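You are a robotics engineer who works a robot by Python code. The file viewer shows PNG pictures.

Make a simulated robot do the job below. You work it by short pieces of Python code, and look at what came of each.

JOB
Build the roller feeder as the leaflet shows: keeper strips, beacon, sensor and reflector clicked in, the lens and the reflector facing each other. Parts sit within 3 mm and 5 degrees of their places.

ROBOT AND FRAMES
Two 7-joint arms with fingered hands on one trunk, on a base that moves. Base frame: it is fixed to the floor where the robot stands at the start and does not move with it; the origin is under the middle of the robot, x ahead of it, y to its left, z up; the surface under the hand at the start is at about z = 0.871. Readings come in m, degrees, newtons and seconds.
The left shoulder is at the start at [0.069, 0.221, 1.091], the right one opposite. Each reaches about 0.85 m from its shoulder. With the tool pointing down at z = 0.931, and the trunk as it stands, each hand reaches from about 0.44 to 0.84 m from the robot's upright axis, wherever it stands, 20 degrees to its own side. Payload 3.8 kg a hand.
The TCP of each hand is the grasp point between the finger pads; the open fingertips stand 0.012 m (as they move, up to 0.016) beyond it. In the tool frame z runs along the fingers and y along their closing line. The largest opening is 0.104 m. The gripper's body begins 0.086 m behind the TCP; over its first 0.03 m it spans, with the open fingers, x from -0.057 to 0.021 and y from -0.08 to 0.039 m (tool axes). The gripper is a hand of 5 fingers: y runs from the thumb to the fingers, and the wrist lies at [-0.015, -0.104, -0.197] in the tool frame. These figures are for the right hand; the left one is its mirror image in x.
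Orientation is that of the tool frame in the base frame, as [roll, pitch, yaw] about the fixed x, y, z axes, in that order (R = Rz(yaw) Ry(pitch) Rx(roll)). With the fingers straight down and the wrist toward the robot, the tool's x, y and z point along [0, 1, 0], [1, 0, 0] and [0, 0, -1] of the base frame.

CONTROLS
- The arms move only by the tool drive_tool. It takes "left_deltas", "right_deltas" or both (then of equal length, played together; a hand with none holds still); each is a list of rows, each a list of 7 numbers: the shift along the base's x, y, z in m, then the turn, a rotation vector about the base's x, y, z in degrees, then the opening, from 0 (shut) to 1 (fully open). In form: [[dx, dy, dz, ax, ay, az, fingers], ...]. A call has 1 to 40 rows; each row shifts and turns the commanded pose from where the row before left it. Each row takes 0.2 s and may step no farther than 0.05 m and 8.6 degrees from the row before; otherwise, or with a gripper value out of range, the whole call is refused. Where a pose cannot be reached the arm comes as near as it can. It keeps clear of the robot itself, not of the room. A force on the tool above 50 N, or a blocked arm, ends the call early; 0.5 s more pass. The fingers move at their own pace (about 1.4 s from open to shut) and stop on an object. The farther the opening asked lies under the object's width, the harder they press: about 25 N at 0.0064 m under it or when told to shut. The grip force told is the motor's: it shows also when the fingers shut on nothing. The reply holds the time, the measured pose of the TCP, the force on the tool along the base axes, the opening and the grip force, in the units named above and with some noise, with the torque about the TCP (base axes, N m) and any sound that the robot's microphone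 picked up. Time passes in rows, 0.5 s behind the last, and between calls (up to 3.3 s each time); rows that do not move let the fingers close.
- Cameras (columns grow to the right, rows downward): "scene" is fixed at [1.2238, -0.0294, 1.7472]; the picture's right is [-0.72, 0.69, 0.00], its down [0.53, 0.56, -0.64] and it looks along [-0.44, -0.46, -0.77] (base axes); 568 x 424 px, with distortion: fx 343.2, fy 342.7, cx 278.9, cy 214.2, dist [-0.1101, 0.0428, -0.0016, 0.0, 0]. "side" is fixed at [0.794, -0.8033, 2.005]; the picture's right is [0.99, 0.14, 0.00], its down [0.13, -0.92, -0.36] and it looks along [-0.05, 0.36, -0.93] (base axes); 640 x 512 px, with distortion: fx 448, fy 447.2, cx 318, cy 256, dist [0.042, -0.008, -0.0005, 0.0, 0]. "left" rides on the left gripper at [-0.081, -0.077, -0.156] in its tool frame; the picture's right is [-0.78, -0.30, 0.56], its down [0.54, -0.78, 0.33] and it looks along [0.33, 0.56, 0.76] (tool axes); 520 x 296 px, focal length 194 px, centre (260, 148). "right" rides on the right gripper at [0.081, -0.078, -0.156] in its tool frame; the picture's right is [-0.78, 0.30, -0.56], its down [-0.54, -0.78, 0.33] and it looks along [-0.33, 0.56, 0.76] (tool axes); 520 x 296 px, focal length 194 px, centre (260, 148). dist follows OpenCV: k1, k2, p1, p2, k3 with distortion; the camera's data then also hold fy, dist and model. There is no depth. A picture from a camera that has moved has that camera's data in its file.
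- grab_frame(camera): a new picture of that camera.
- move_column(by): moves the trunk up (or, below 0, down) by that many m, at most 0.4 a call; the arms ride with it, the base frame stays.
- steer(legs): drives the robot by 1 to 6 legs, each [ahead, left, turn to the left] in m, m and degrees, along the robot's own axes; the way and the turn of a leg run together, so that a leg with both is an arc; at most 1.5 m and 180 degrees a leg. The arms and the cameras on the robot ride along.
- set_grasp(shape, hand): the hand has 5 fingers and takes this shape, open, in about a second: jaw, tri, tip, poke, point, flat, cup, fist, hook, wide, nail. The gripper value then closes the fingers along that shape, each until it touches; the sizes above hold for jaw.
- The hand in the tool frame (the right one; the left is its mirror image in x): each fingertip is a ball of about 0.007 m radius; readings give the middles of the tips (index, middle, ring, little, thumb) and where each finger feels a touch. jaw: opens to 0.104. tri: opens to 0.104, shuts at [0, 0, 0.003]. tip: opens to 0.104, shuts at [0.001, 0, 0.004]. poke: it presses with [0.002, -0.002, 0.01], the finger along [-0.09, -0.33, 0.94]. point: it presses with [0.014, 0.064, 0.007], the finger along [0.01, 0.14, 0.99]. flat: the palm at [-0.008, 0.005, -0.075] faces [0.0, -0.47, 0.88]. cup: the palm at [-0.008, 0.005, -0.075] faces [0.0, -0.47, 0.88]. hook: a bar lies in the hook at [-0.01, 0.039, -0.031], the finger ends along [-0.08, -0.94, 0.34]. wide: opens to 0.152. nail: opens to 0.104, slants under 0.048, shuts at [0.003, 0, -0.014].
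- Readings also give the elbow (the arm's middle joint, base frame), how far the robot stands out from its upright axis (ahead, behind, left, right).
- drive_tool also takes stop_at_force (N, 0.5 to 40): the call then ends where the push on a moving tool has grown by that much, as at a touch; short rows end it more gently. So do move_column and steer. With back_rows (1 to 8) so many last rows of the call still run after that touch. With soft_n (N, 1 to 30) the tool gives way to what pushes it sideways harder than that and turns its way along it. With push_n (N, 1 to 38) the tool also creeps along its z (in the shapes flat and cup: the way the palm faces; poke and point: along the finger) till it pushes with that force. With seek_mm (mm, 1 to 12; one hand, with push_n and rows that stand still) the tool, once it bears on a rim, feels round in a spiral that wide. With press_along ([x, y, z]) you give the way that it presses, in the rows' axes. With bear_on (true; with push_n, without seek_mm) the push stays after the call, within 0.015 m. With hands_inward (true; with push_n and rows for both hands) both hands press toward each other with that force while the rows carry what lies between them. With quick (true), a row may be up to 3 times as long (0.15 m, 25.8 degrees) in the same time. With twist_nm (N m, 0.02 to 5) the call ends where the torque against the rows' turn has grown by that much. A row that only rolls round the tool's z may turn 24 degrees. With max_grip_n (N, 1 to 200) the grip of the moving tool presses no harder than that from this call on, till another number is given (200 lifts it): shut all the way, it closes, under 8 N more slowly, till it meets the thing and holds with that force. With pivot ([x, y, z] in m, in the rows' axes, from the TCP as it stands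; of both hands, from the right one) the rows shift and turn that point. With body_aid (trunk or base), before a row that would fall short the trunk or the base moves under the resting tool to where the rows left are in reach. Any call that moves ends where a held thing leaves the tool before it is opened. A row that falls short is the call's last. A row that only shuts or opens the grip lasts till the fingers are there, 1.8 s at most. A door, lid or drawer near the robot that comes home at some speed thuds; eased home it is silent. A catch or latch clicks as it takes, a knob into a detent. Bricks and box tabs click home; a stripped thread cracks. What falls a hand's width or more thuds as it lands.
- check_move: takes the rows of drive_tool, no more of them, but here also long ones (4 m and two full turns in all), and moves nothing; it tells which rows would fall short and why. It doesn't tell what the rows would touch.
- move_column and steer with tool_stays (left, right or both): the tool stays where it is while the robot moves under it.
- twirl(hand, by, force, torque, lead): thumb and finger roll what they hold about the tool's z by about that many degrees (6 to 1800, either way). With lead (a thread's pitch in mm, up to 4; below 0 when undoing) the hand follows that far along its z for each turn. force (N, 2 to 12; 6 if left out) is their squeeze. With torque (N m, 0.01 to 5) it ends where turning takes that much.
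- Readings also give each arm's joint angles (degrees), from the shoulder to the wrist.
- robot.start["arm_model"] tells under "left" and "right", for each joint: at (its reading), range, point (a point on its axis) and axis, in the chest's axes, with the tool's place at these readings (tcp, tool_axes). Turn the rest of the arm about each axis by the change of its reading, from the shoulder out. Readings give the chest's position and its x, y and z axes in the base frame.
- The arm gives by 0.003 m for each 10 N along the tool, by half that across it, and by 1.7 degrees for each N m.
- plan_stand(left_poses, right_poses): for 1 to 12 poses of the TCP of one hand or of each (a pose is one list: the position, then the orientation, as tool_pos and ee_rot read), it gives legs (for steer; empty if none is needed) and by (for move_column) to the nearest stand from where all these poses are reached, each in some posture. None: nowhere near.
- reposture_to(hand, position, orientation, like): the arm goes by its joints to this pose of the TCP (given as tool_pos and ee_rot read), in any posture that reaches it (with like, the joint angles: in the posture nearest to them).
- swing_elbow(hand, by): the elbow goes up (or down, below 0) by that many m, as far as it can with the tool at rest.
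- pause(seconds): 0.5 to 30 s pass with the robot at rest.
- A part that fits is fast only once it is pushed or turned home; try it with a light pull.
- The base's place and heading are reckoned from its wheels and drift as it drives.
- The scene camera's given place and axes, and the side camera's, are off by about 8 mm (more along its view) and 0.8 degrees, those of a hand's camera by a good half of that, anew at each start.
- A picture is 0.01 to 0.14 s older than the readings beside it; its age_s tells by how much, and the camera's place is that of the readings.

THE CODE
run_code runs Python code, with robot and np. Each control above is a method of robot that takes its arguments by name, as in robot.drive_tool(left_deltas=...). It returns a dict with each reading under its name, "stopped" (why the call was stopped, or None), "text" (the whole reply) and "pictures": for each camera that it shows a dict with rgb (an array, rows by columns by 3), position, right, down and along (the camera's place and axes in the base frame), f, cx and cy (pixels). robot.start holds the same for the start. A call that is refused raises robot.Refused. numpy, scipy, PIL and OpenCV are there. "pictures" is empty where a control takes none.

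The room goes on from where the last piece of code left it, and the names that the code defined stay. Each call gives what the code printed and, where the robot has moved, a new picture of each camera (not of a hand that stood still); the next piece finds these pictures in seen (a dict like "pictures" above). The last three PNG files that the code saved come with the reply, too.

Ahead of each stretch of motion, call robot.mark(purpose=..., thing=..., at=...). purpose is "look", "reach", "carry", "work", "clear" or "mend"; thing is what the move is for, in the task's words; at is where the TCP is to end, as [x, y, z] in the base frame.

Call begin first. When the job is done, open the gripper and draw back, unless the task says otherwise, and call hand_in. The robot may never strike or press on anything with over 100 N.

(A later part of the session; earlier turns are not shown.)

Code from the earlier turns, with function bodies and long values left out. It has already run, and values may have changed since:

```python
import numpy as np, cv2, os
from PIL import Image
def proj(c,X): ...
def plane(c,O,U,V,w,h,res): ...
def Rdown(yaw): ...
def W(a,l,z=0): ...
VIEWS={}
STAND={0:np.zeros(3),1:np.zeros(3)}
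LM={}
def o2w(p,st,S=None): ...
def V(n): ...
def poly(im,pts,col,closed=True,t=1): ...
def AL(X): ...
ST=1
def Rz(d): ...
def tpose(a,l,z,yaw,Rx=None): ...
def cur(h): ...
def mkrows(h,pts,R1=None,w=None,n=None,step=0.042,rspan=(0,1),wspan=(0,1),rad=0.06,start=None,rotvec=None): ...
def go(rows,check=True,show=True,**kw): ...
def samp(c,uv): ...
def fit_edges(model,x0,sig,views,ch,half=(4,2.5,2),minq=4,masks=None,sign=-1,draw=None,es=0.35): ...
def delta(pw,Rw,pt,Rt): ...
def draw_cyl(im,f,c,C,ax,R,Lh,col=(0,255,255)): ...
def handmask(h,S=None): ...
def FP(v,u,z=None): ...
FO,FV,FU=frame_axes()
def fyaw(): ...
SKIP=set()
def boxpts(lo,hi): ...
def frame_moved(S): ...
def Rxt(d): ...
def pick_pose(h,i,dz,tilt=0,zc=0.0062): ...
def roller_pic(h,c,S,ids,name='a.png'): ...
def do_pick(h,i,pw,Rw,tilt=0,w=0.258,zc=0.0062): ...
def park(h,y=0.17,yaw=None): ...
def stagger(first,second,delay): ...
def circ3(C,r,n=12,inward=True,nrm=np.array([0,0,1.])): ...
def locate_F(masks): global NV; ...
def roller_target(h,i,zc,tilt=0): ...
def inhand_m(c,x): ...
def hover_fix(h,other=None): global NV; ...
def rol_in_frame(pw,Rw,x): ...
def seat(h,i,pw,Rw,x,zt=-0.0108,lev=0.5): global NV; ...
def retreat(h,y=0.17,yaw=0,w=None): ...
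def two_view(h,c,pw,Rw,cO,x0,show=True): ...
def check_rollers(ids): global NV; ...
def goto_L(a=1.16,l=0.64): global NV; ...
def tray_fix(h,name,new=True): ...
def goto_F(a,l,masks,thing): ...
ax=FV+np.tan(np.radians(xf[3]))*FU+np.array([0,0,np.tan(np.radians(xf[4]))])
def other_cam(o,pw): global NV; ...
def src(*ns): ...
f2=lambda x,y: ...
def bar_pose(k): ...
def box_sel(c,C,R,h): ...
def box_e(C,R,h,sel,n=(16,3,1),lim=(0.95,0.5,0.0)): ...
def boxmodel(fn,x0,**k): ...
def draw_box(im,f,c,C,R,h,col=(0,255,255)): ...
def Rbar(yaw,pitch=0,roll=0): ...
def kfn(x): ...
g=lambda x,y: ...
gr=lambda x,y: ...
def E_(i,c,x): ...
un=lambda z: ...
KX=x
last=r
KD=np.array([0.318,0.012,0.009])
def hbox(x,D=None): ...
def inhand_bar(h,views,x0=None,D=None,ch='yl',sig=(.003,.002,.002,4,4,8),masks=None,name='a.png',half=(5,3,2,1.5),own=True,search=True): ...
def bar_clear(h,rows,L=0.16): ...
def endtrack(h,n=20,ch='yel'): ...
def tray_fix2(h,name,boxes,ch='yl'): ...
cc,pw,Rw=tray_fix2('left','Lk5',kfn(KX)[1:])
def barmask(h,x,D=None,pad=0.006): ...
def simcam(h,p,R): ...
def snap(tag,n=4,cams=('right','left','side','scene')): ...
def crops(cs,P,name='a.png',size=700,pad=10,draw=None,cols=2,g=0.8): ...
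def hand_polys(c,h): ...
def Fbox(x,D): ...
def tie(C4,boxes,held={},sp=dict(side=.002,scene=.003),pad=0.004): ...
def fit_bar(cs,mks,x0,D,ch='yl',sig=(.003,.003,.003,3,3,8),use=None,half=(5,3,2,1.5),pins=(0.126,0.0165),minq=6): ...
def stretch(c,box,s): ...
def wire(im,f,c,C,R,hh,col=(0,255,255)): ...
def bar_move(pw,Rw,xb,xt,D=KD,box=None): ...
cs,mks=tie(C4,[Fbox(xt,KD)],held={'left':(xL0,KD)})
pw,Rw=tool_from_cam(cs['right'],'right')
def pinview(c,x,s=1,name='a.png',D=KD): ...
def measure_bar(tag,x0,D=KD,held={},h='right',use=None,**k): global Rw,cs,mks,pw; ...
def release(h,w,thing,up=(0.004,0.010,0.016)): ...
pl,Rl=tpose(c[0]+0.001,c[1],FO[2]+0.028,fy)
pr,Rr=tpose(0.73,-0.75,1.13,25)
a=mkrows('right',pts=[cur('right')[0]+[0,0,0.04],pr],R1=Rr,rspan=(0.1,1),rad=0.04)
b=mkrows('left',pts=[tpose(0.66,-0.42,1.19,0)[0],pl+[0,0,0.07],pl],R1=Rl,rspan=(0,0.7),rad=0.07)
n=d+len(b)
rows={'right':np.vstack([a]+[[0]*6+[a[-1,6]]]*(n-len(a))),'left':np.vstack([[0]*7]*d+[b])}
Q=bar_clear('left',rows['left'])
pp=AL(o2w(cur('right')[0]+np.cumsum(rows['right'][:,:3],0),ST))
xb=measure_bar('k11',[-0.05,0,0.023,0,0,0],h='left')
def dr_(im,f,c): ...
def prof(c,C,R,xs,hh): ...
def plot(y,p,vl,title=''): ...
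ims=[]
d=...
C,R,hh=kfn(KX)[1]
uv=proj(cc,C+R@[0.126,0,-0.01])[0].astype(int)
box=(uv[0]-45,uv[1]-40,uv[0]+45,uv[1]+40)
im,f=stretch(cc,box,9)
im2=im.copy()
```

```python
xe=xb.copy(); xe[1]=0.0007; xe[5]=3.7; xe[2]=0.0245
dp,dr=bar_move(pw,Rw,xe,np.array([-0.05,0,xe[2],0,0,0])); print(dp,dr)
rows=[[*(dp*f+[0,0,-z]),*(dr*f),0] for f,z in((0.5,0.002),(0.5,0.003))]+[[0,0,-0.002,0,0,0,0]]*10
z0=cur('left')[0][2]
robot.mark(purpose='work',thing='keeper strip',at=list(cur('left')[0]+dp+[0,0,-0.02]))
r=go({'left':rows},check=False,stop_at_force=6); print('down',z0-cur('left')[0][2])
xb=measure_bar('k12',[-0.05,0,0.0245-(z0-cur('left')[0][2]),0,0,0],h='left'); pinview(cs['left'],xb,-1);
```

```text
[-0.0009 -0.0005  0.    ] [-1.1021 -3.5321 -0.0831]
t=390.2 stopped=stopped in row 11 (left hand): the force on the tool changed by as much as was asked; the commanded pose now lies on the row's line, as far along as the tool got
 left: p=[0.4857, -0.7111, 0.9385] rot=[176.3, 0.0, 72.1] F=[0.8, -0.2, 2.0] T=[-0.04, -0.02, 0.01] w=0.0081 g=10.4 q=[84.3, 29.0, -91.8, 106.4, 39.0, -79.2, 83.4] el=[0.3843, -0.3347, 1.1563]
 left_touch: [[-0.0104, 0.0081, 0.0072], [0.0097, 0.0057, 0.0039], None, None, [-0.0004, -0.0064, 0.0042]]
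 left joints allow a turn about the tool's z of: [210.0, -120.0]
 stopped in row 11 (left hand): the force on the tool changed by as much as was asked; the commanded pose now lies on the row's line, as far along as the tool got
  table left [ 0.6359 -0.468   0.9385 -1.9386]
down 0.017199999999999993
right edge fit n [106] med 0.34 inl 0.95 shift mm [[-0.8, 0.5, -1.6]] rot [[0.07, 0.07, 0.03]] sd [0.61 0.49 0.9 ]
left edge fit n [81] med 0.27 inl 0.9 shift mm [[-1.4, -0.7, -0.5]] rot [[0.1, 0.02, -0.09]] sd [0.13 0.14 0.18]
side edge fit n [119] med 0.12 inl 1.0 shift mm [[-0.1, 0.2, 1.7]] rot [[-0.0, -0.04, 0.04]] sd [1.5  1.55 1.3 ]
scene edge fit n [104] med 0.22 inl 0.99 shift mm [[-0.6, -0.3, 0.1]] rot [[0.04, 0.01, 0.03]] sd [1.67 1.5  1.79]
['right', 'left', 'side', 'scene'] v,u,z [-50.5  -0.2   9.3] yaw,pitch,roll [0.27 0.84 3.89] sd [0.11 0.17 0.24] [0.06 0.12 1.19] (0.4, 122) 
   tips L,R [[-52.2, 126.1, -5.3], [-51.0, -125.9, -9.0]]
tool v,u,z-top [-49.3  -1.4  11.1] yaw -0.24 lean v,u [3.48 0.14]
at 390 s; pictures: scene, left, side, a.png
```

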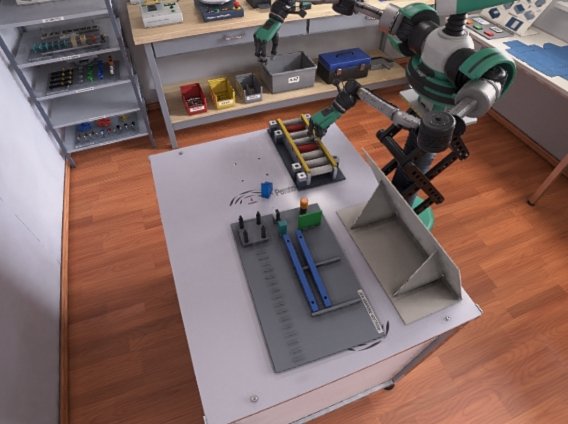

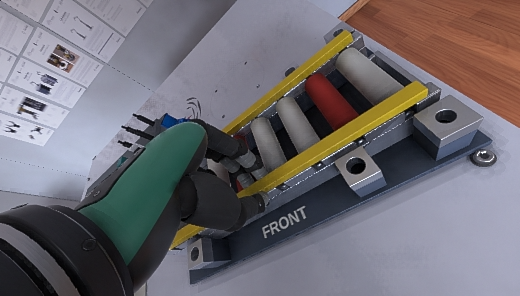

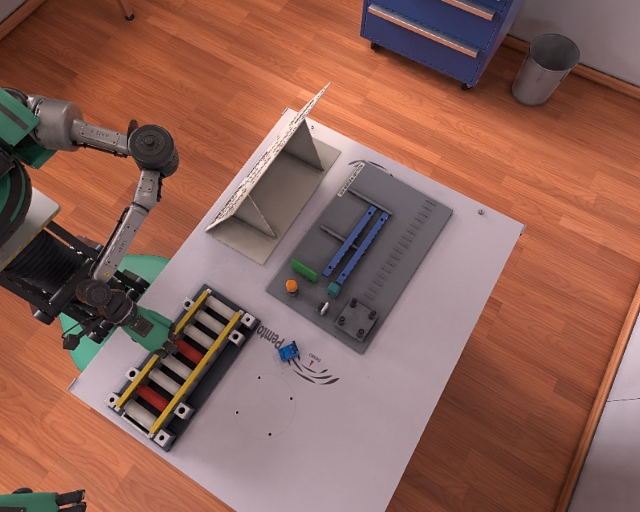

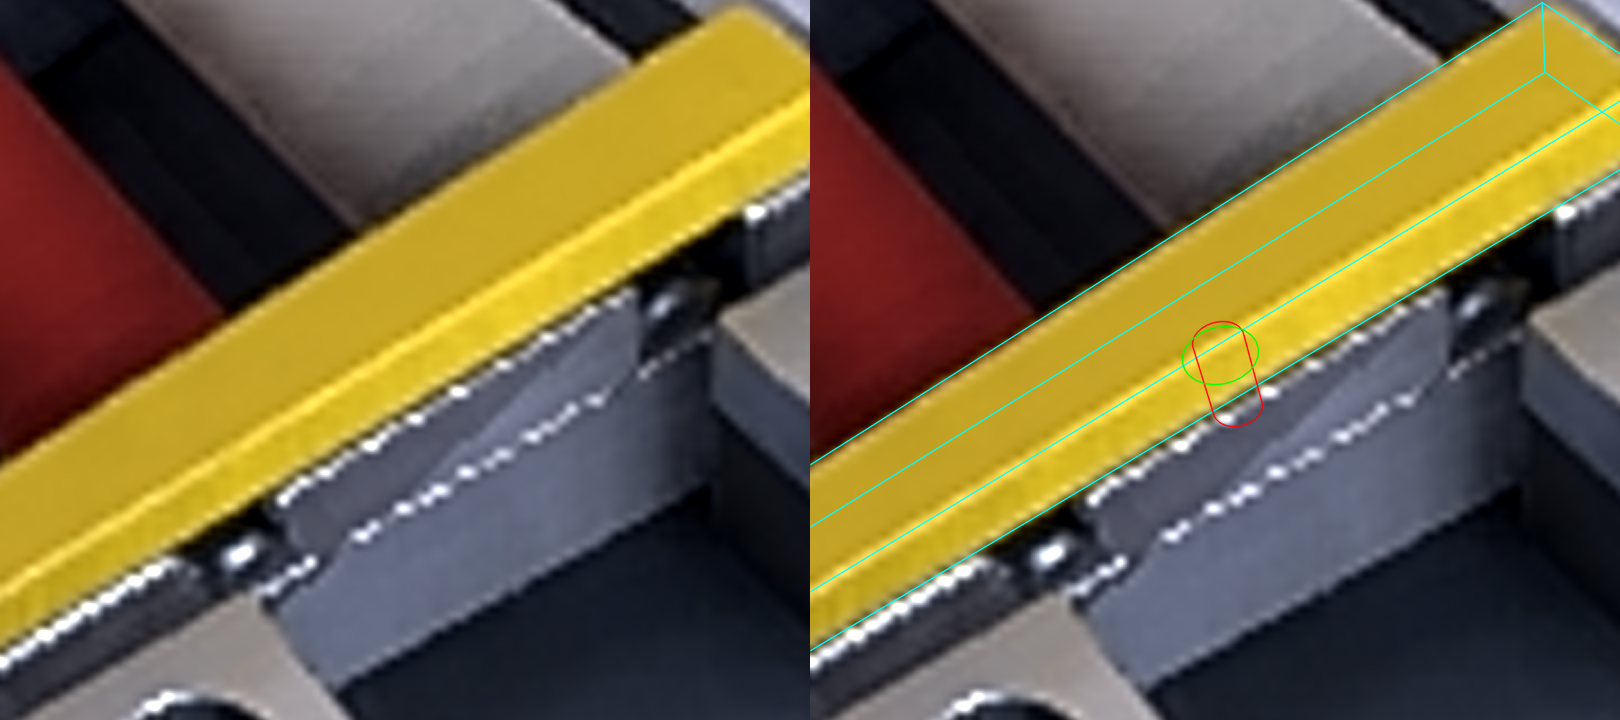

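```python
z0=cur('left')[0][2]
r=go({'left':[[0,0,-0.001,0,0,0,0]]*9},check=False,stop_at_force=11); print('down',z0-cur('left')[0][2])
xb=measure_bar('k13',[-0.05,0,0.006,0,0,0],h='left'); pinview(cs['left'],xb,-1);
```

```text
t=392.6 stopped=stopped in row 9 (left hand): the force on the tool changed by as much as was asked; the commanded pose now lies on the row's line, as far along as the tool got
 left: p=[0.4858, -0.7109, 0.9383] rot=[176.1, 0.2, 72.3] F=[0.5, -1.0, 2.7] T=[-0.06, 0.02, 0.02] w=0.0067 g=9.2 q=[83.9, 29.1, -91.6, 106.5, 38.5, -79.3, 83.7] el=[0.3839, -0.3365, 1.1568]
 left_touch: [[-0.0112, 0.0079, 0.0078], [0.0091, 0.0057, 0.0032], None, None, [0.0, -0.0066, 0.0023]]
 left joints allow a turn about the tool's z of: [210.0, -120.0]
 stopped in row 9 (left hand): the force on the tool changed by as much as was asked; the commanded pose now lies on the row's line, as far along as the tool got
  table left [ 0.6359 -0.4678  0.9383 -1.725 ]
down 0.00019999999999997797
right edge fit n [106] med 0.38 inl 0.96 shift mm [[-0.7, 0.5, -1.5]] rot [[0.06, 0.08, 0.06]] sd [0.63 0.49 0.92]
left edge fit n [80] med 0.23 inl 0.89 shift mm [[-0.9, -1.2, -1.5]] rot [[-0.02, 0.01, -0.06]] sd [0.13 0.14 0.18]
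side edge fit n [123] med 0.12 inl 1.0 shift mm [[-0.0, 0.3, 1.7]] rot [[-0.01, -0.04, 0.03]] sd [1.48 1.55 1.28]
scene edge fit n [104] med 0.23 inl 1.0 shift mm [[-0.6, -0.3, 0.1]] rot [[0.04, 0.01, 0.03]] sd [1.67 1.5  1.79]
['right', 'left', 'side', 'scene'] v,u,z [-50.2   0.    8.7] yaw,pitch,roll [0.22 0.6  5.03] sd [0.14 0.19 0.31] [0.07 0.16 1.25] (0.48, 128) 
   tips L,R [[-52.1, 126.2, -6.4], [-51.2, -125.8, -9.0]]
tool v,u,z-top [-49.3  -1.2  10.8] yaw -0.06 lean v,u [ 3.74 -0.08]
at 393 s; pictures: scene, side, a.png
```

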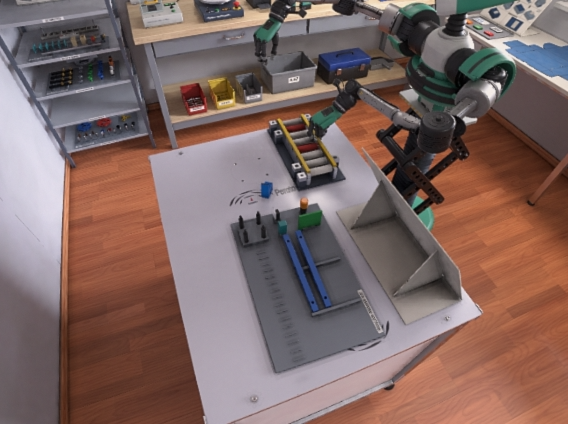

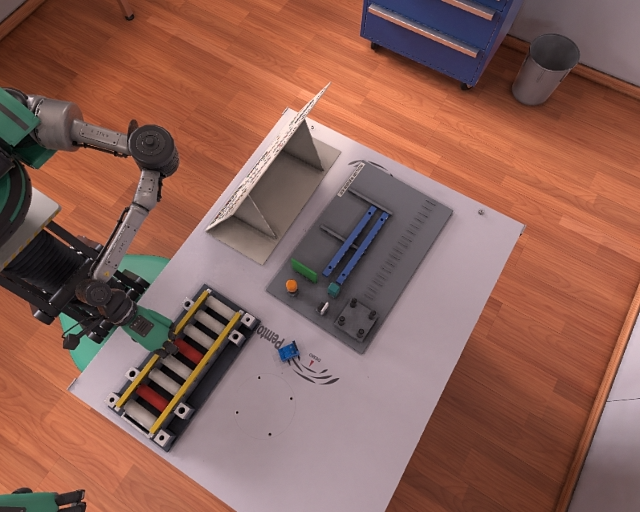

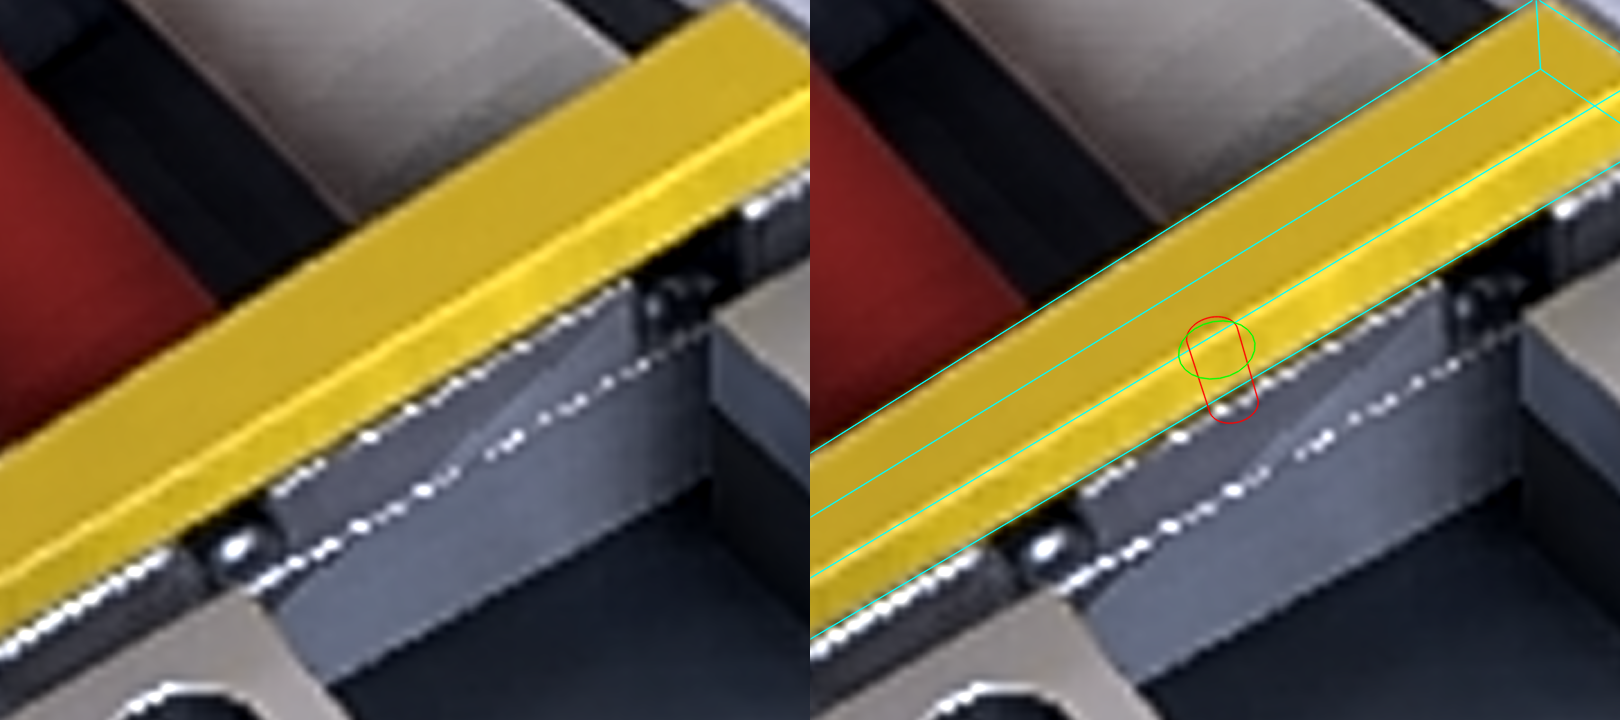

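```python
robot.mark(purpose='work',thing='keeper strip',at=list(cur('left')[0]+[0,0,0.006]))
Q=Rz(-np.degrees(STAND[ST][2])); dv=Q@FV; du=Q@FU
dp,dr=delta(pw,Rw,FP(-0.05,0,FO[2]+0.0108),Rdown(fyaw())); print(dp,dr)
rows=[[0,0,0,0,0,0,0.19],[0,0,0.006,0,0,0,0.19],[dp[0]/2,dp[1]/2,0.008,*(dr/2),0.17],[dp[0]/2,dp[1]/2,0.003,*(dr/2),0.0],[0,0,0,0,0,0,0]]
r=go({'left':rows},check=False); print(last['left_fingertips'])
z0=cur('left')[0][2]
r=go({'left':[[0,0,-0.002,0,0,0,0]]*9},check=False,stop_at_force=12); print('down',z0-cur('left')[0][2]); print(last['left_fingertips'])
xb=measure_bar('k14',[-0.05,0,0.006,0,0,0],h='left'); pinview(cs['left'],xb,-1);
```

```text
[-0.0003  0.0014 -0.    ] [1.2139 3.541  0.0666]
t=395.6 stopped=None
 left: p=[0.4845, -0.709, 0.954] rot=[-180.0, -0.3, 72.2] F=[-1.1, -0.7, -0.3] T=[0.01, -0.03, -0.03] w=0.0004 g=9.9 q=[85.2, 28.7, -89.1, 105.0, 44.7, -81.0, 79.8] el=[0.3851, -0.3337, 1.165]
 left joints allow a turn about the tool's z of: [170.0, -130.0]
  table left [ 0.6342 -0.4663  0.954  -1.8386]
[[-0.0094, 0.0031, 0.0044], [0.0092, 0.0044, 0.0029], [0.0248, -0.007, -0.0612], [0.036, -0.0076, -0.0654], [0.0001, -0.0025, 0.0016]]
t=397.5 stopped=stopped in row 7 (left hand): the force on the tool changed by as much as was asked; the commanded pose now lies on the row's line, as far along as the tool got
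 left: p=[0.4867, -0.7106, 0.951] rot=[179.8, -0.1, 72.2] F=[0.6, -0.3, 2.6] T=[-0.01, 0.01, 0.02] w=0.0004 g=8.3 q=[84.7, 28.7, -88.9, 104.9, 44.0, -80.8, 79.9] el=[0.383, -0.3366, 1.1605]
 left joints allow a turn about the tool's z of: [170.0, -130.0]
 heard: snap
 stopped in row 7 (left hand): the force on the tool changed by as much as was asked; the commanded pose now lies on the row's line, as far along as the tool got
  table left [ 0.6367 -0.4672  0.951  -1.839 ]
down 0.0030000000000000027
[[-0.0079, 0.0028, 0.0042], [0.0092, 0.0044, 0.0029], [0.0252, -0.0051, -0.0619], [0.0354, -0.0065, -0.0676], [-0.0004, -0.0037, 0.0024]]
right edge fit n [106] med 0.36 inl 0.95 shift mm [[-0.8, 0.3, -1.9]] rot [[0.1, 0.05, -0.01]] sd [0.6  0.51 0.96]
left edge fit n [83] med 0.19 inl 0.9 shift mm [[-0.8, -0.8, -0.9]] rot [[0.09, -0.0, -0.02]] sd [0.13 0.14 0.19]
side edge fit n [125] med 0.13 inl 1.0 shift mm [[-0.1, 0.4, 1.7]] rot [[-0.01, -0.03, 0.04]] sd [1.48 1.57 1.28]
scene edge fit n [104] med 0.22 inl 0.99 shift mm [[-0.6, -0.3, 0.1]] rot [[0.04, 0.01, 0.03]] sd [1.67 1.5  1.79]
['right', 'left', 'side', 'scene'] v,u,z [-50.2  -0.5   6.7] yaw,pitch,roll [0.04 0.51 3.8 ] sd [0.12 0.18 0.3 ] [0.06 0.15 1.06] (0.37, 135) 
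   tips L,R [[-51.4, 125.6, -8.6], [-51.2, -126.4, -10.9]]
tool v,u,z-top [-49.9  -0.8  23.1] yaw -0.08 lean v,u [0.13 0.28]
at 397 s; pictures: scene, left, side, a.png
```

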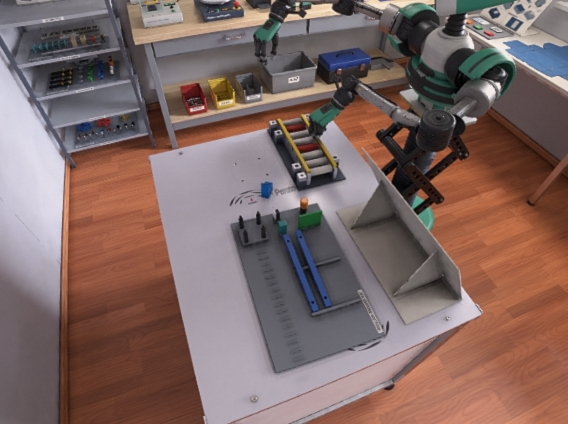

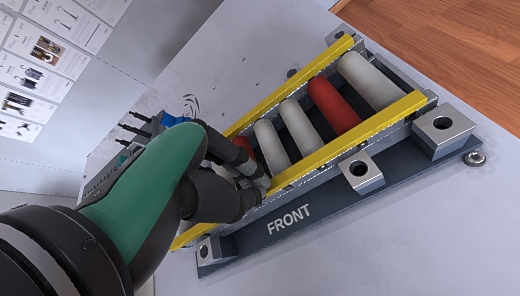

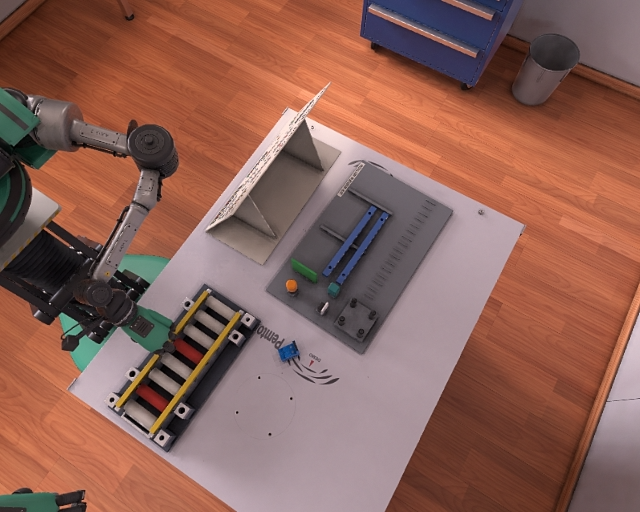

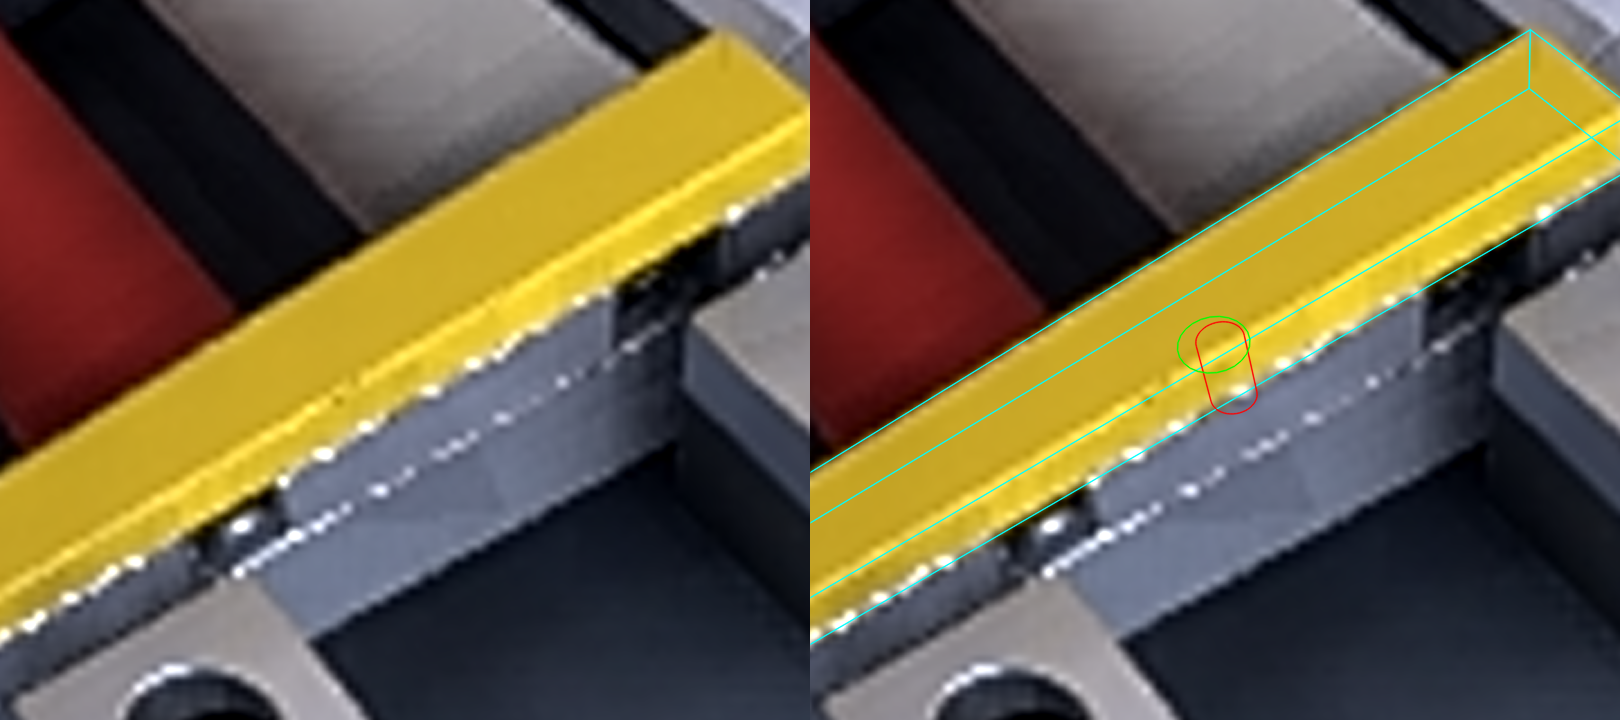

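```python
sh=du*0.0015
rows=[[0,0,0.002,0,0,0,0.19],[*sh[:2],-0.005,0,0,0,0.19],[0,0,-0.0075,0,0,0,0.19],[0,0,0,0,0,0,0.19],[0,0,0,0,0,0,0],[0,0,0,0,0,0,0]]
r=go({'left':rows},check=False); z0=cur('left')[0][2]
r=go({'left':[[0,0,0.001,0,0,0,0]]*5},check=False,stop_at_force=3); print('up',cur('left')[0][2]-z0)
xb=measure_bar('k15',[-0.05,0,0.006,0,0,0],h='left',D=[0.318,0.012,0.0105])
```

```text
t=400.8 stopped=None
 left: p=[0.487, -0.7082, 0.9397] rot=[179.9, -0.1, 72.2] F=[1.1, -0.3, 0.8] T=[-0.01, 0.0, 0.01] w=0.0095 g=9.9 q=[83.6, 29.0, -89.5, 104.8, 42.8, -80.0, 80.2] el=[0.3833, -0.331, 1.155]
 left_mean force: [1.02, -0.45, 0.13]
 left_touch: [[-0.0092, 0.0058, 0.0042], [0.0086, 0.0057, 0.0038], None, None, [0.0001, -0.0054, 0.0029]]
 right_mean force: [-0.2, 0.02, -0.15]
 left joints allow a turn about the tool's z of: [170.0, -130.0]
  table left [ 0.6364 -0.4648  0.9397 -1.8388]
t=402.0 stopped=stopped in row 3 (left hand): the force on the tool changed by as much as was asked; the commanded pose now lies on the row's line, as far along as the tool got
 left: p=[0.4868, -0.7082, 0.94] rot=[179.9, -0.1, 72.2] F=[2.0, -1.4, 0.0] T=[-0.02, -0.02, 0.0] w=0.0094 g=10.1 q=[83.5, 29.0, -89.5, 104.9, 42.7, -80.1, 80.2] el=[0.3833, -0.331, 1.155]
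 left_touch: [[-0.0093, 0.0071, 0.0035], [0.008, 0.0079, 0.0034], None, None, [0.0006, -0.0049, 0.0018]]
 left joints allow a turn about the tool's z of: [170.0, -130.0]
 stopped in row 3 (left hand): the force on the tool changed by as much as was asked; the commanded pose now lies on the row's line, as far along as the tool got
  table left [ 0.6362 -0.4649  0.94   -1.8388]
up 0.00029999999999996696
right edge fit n [105] med 0.34 inl 0.96 shift mm [[-0.8, 0.6, -0.8]] rot [[0.11, 0.05, 0.12]] sd [0.6  0.52 0.89]
left edge fit n [77] med 0.22 inl 0.94 shift mm [[-1.2, -1.2, 0.1]] rot [[0.1, 0.05, -0.12]] sd [0.13 0.14 0.18]
side edge fit n [124] med 0.12 inl 1.0 shift mm [[-0.1, 0.2, 1.7]] rot [[-0.01, -0.04, 0.04]] sd [1.48 1.55 1.28]
scene edge fit n [104] med 0.22 inl 0.99 shift mm [[-0.6, -0.3, 0.1]] rot [[0.04, 0.01, 0.03]] sd [1.67 1.5  1.79]
['right', 'left', 'side', 'scene'] v,u,z [-50.1  -0.5   6.2] yaw,pitch,roll [0.   0.47 0.91] sd [0.12 0.18 0.29] [0.07 0.15 0.82] (0.42, 125) 
   tips L,R [[-50.4, 125.7, -9.3], [-50.4, -126.3, -11.3]]
tool v,u,z-top [-50.2   1.5  11.8] yaw -0.14 lean v,u [0.14 0.31]
at 402 s; pictures: scene, left, side
```

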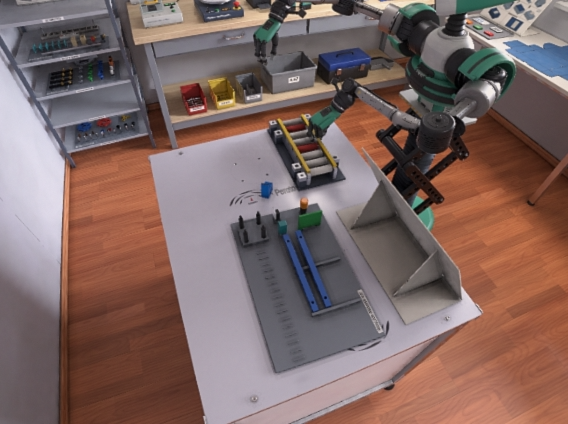

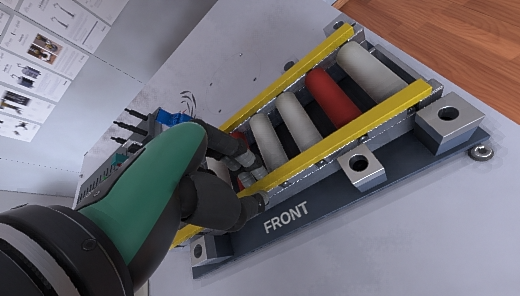

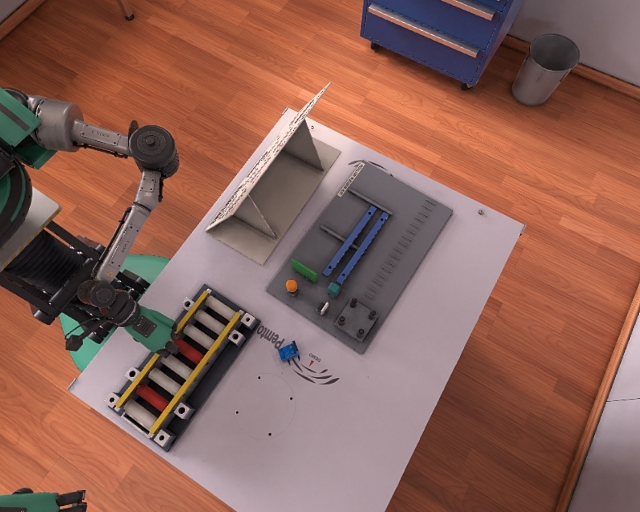

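```python
KD=np.array([0.318,0.012,0.0105]); SKIP.add('wallF')
P=np.array([W(a,l,z) for a in(0.77,1.04) for l in(-0.22,-0.11) for z in(0.875,0.95)])
cand=[]
for n,(S,cam,st) in VIEWS.items():
    c=V(n)
    if ((P-c['position'])@c['along']).min()<0.05: continue
    uv=proj(c,P); h,w=c['rgb'].shape[:2]; ins=((uv[:,0]>0)&(uv[:,0]<w)&(uv[:,1]>0)&(uv[:,1]<h))
    if cam in('left','right'): ins&=handmask(cam)(uv)
    if ins.sum()>=5: cand.append((np.linalg.norm(P.mean(0)-c['position']).round(2),n,int(ins.sum()),AL(c['position']).round(2).tolist()))
for x in sorted(cand): print(x)
crops([V(n) for n in('Lk7','Rk4','R57','side')],P,size=750,pad=4)
```

```text
(np.float64(0.34), 'L3', 5, [0.91, 0.09, 1.14])
(np.float64(0.38), 'R26', 5, [1.08, 0.13, 1.09])
(np.float64(0.47), 'R14', 5, [1.01, 0.26, 1.08])
(np.float64(0.49), 'R12', 7, [1.08, 0.26, 1.08])
(np.float64(0.52), 'R11', 7, [1.09, 0.26, 1.15])
(np.float64(0.53), 'Lk10', 8, [0.67, -0.28, 1.38])
(np.float64(0.53), 'Lk7', 8, [0.67, -0.28, 1.38])
(np.float64(0.53), 'Lk8', 8, [0.67, -0.28, 1.38])
(np.float64(0.53), 'Lk9', 8, [0.67, -0.28, 1.38])
(np.float64(0.59), 'L2', 8, [0.86, 0.2, 1.37])
(np.float64(0.59), 'L54', 5, [0.52, -0.14, 1.36])
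(np.float64(0.59), 'L56', 5, [0.52, -0.14, 1.36])
(np.float64(0.6), 'L44', 7, [0.53, -0.33, 1.36])
(np.float64(0.6), 'L46', 7, [0.53, -0.33, 1.36])
(np.float64(0.6), 'R21', 8, [0.59, -0.65, 1.07])
(np.float64(0.6), 'R23', 8, [0.59, -0.65, 1.07])
(np.float64(0.61), 'R20', 7, [0.6, -0.65, 1.12])
(np.float64(0.65), 'R0', 8, [0.43, -0.23, 1.35])
(np.float64(0.65), 'R34', 7, [0.6, -0.71, 1.07])
(np.float64(0.65), 'R57', 6, [1.01, 0.29, 1.36])
(np.float64(0.66), 'R10', 6, [0.77, 0.32, 1.35])
(np.float64(0.66), 'R32', 7, [0.59, -0.72, 1.1])
(np.float64(0.67), 'R58', 6, [0.72, 0.27, 1.38])
(np.float64(0.67), 'Rk4', 6, [0.72, 0.27, 1.38])
(np.float64(0.87), 'R39', 5, [0.52, -0.8, 1.37])
(np.float64(0.87), 'R41', 5, [0.52, -0.8, 1.37])
(np.float64(0.96), 'R29', 6, [0.47, -0.89, 1.37])
(np.float64(1.07), 'scene', 8, [1.14, 0.45, 1.75])
(np.float64(1.13), 'side', 8, [1.05, -0.44, 2.0])
at 402 s; pictures: a.png
```

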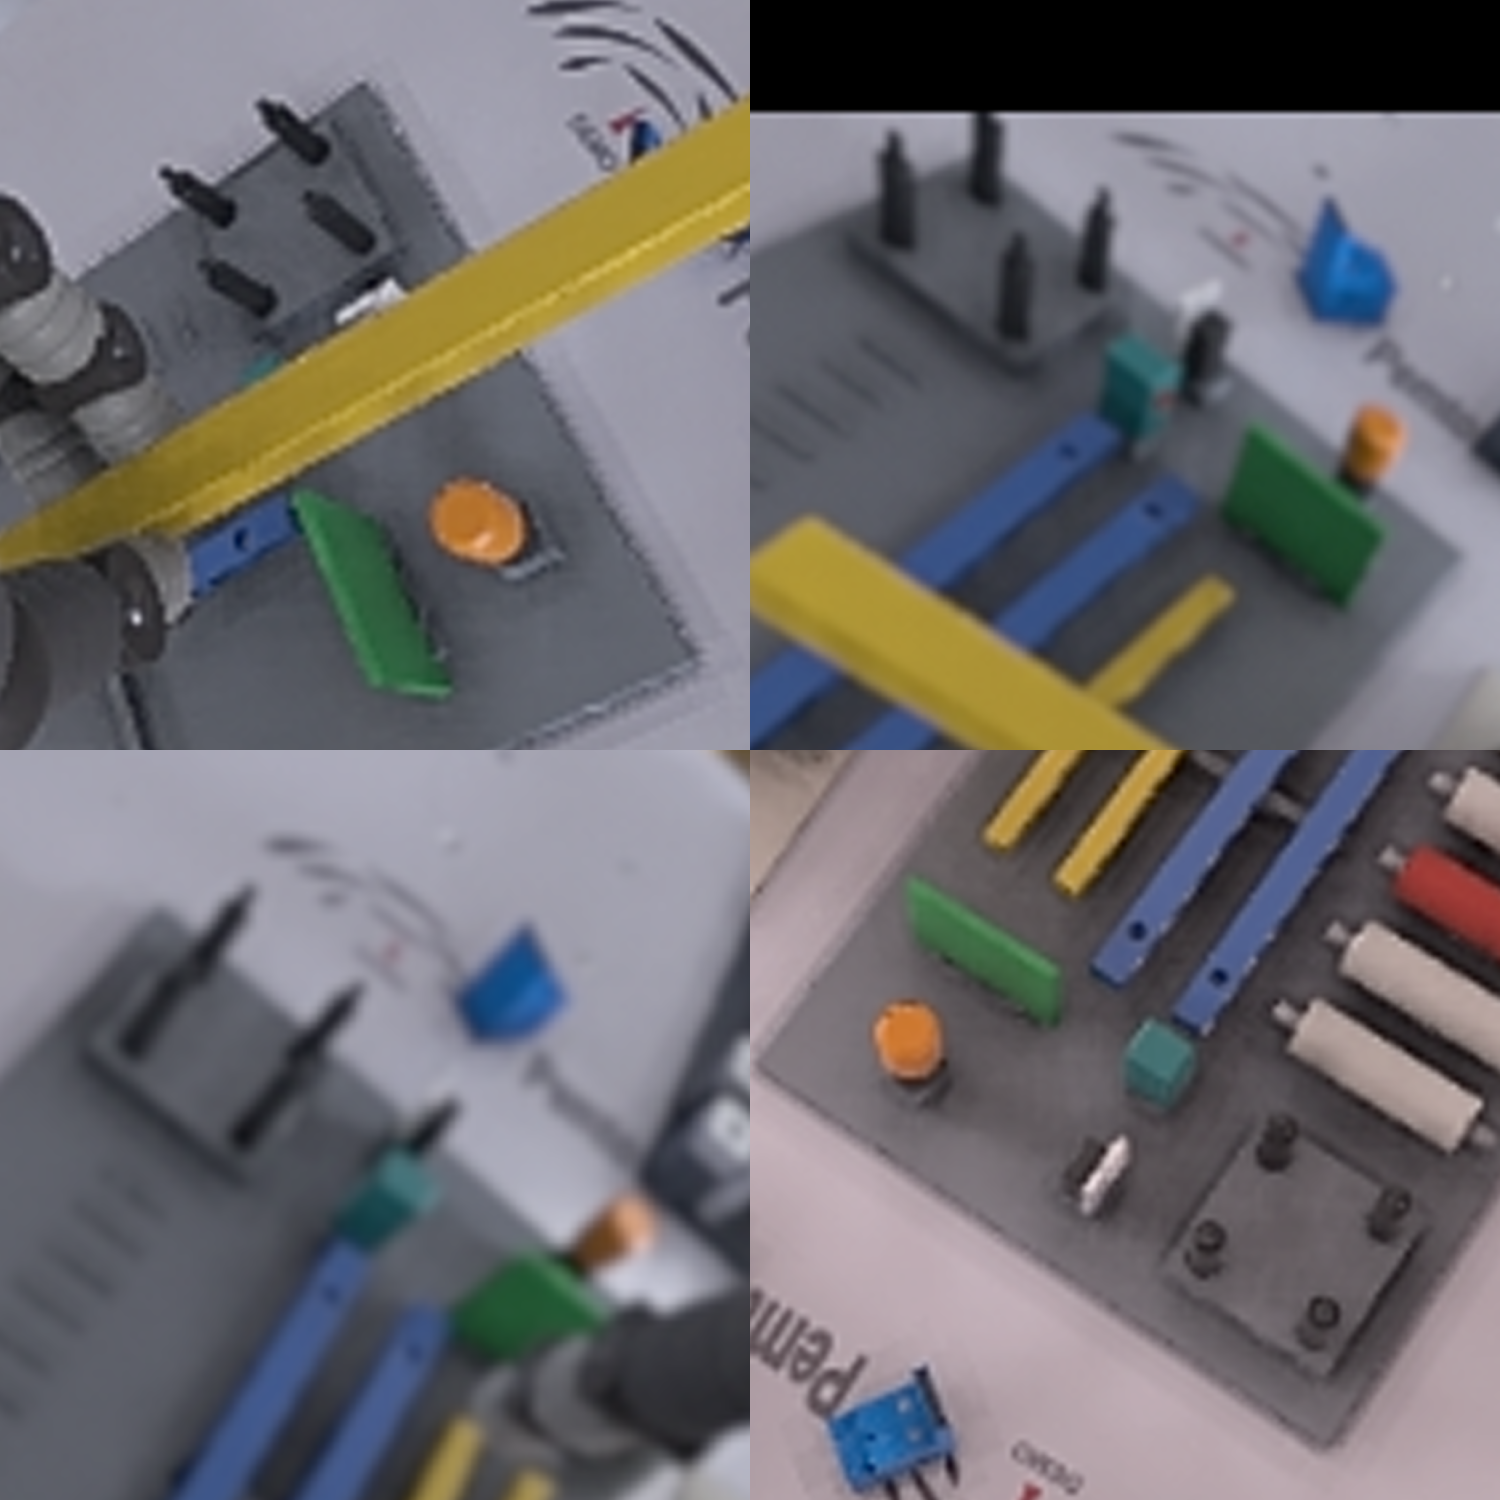

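```python
Pl=np.array([LM[k] for k in('leafTL','leafTR','leafBL','leafBR')]); nrm=np.cross(Pl[1]-Pl[0],Pl[2]-Pl[0]); nrm/=np.linalg.norm(nrm); nrm*=np.sign(nrm[2])
cand=[]
for n,(S,cam,st) in VIEWS.items():
    c=V(n); d=c['position']-Pl.mean(0)
    if ((Pl-c['position'])@c['along']).min()<0.05 or d@nrm<0.05: continue
    uv=proj(c,Pl); h,w=c['rgb'].shape[:2]; ins=((uv[:,0]>0)&(uv[:,0]<w)&(uv[:,1]>0)&(uv[:,1]<h))
    cand.append((round(float(cv2.contourArea(cv2.convexHull(uv.astype(np.float32))))),n,int(ins.sum())))
print(sorted(cand)[::-1][:10]); import os; print([f for f in os.listdir('.') if f.endswith('png')])
def esfn(x): return [(W(x[0],x[1],x[2]-x[6]/2),Rbar(x[3]),np.array(x[4:7])/2)]
names=['Lk7','Rk4','side','scene','L2','R0','R21','R23','L3','R26']
vs=[dict(V(n),inf=0.001 if n[0]=='R' else 0) for n in names]
x0=[0.813,-0.128,0.925,-2.85,0.075,0.006,0.045]
for it in range(2): x0,sd,q=fit_edges(boxmodel(esfn,x0,n=(8,1,5),lim=(.85,0,.7)),x0,[.004,.004,.005,2,.005,.002,.006],vs,'green',half=(4,2.5,2),minq=5)
print(x0.round(4),sd.round(4),q); ES=x0
crops(vs,ES_P:=esfn(ES)[0][0]+boxpts([-.04,-.02,-.03],[.04,.02,.03]),size=380,cols=5,draw=lambda im,f,c:draw_box(im,f,c,*esfn(ES)[0]),name='b.png')
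```

```text
[(288945, 'Rk15', 0), (268201, 'Rk11', 0), (267106, 'Rk14', 0), (266854, 'Rk12', 0), (265950, 'Rk13', 0), (47376, 'L0', 2), (40839, 'R0', 2), (21575, 'Lk13', 0), (21447, 'Lk12', 0), (20057, 'Lk15', 0)]
['a.png', 'c.png', 'scene.png', 'side.png', 'b.png']
[ 0.8141 -0.1297  0.9466 -2.4689  0.0737  0.0077  0.0576] [0.0001 0.0001 0.0002 0.2933 0.0003 0.0003 0.0004] (0.29, 248)
at 402 s; pictures: b.png
```

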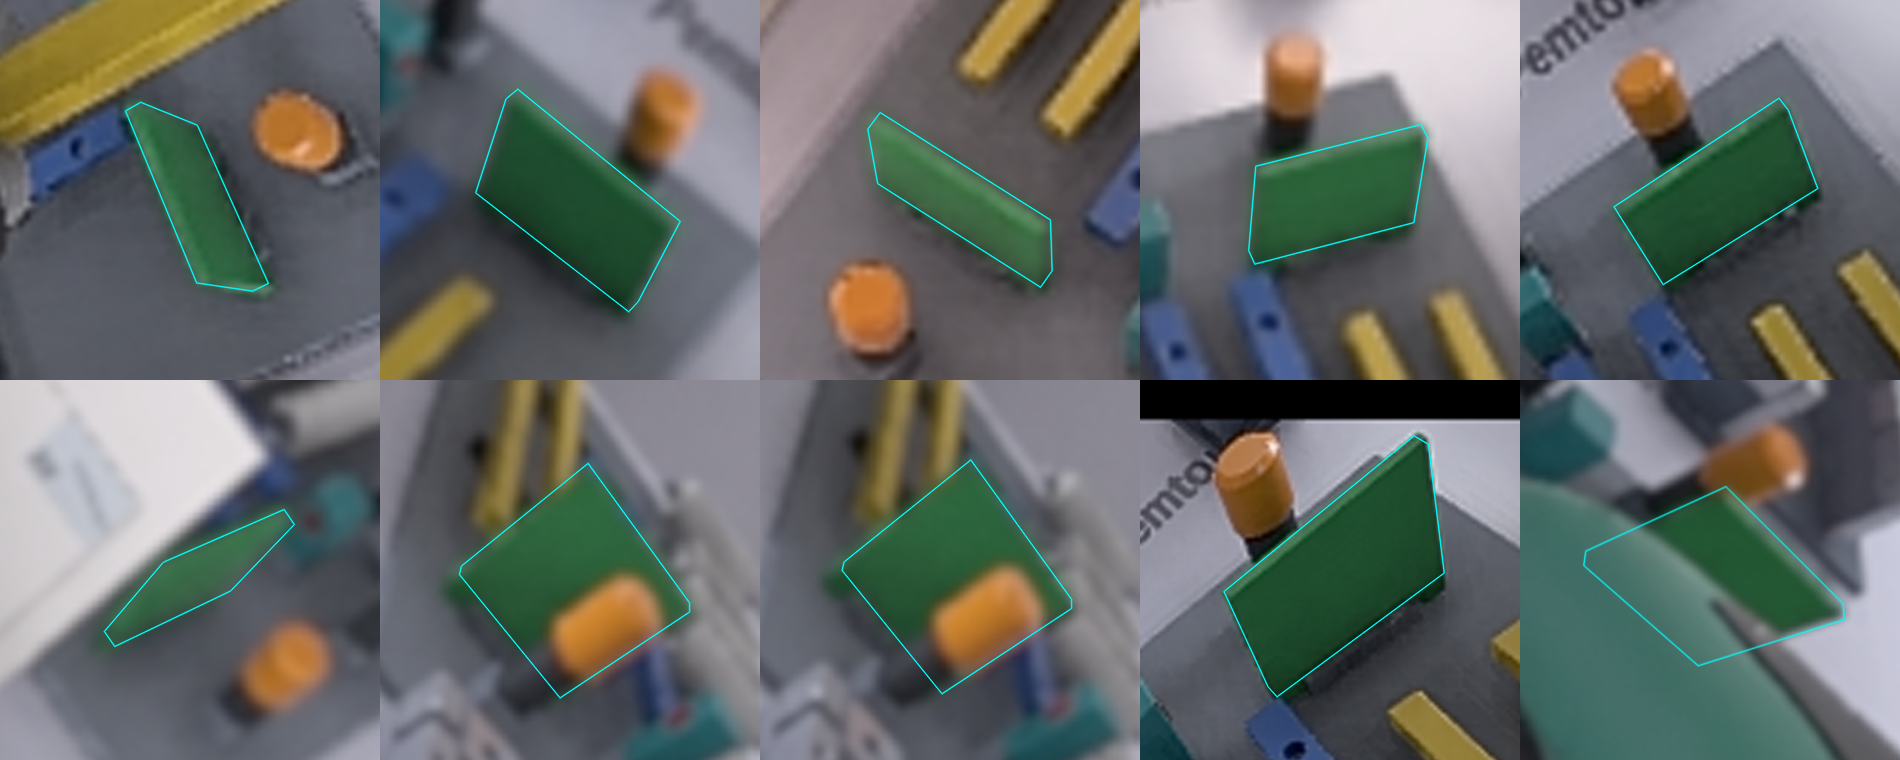

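```python
U=(Pl[1]-Pl[0]); w_=np.linalg.norm(U); U/=w_; Vv=Pl[2]-Pl[0]; h_=np.linalg.norm(Vv); Vv/=h_
ims=[plane(V(n),Pl[0],U,Vv,w_,h_,0.00045) for n in('L0','R0')]
Image.fromarray(np.hstack(ims)).save('a.png')
Ps=[FP(v,u,z) for v in(-.06,.06) for u in(-.18,-.15) for z in(0.89,0.93)]
def drs(im,f,c):
    for z,col in((0.902,(0,255,0)),): poly(im,f(proj(c,[FP(v,u,z) for v,u in((-.04,-.169),(.04,-.169),(.04,-.161),(-.04,-.161))])),col)
vs=[cs['right'],cs['left'],cs['side']]+[V(n) for n in('R21','R32','R34')]
crops(vs,Ps,size=600,cols=3,name='b.png',pad=5)
```

```text
at 402 s; pictures: a.png, b.png
```

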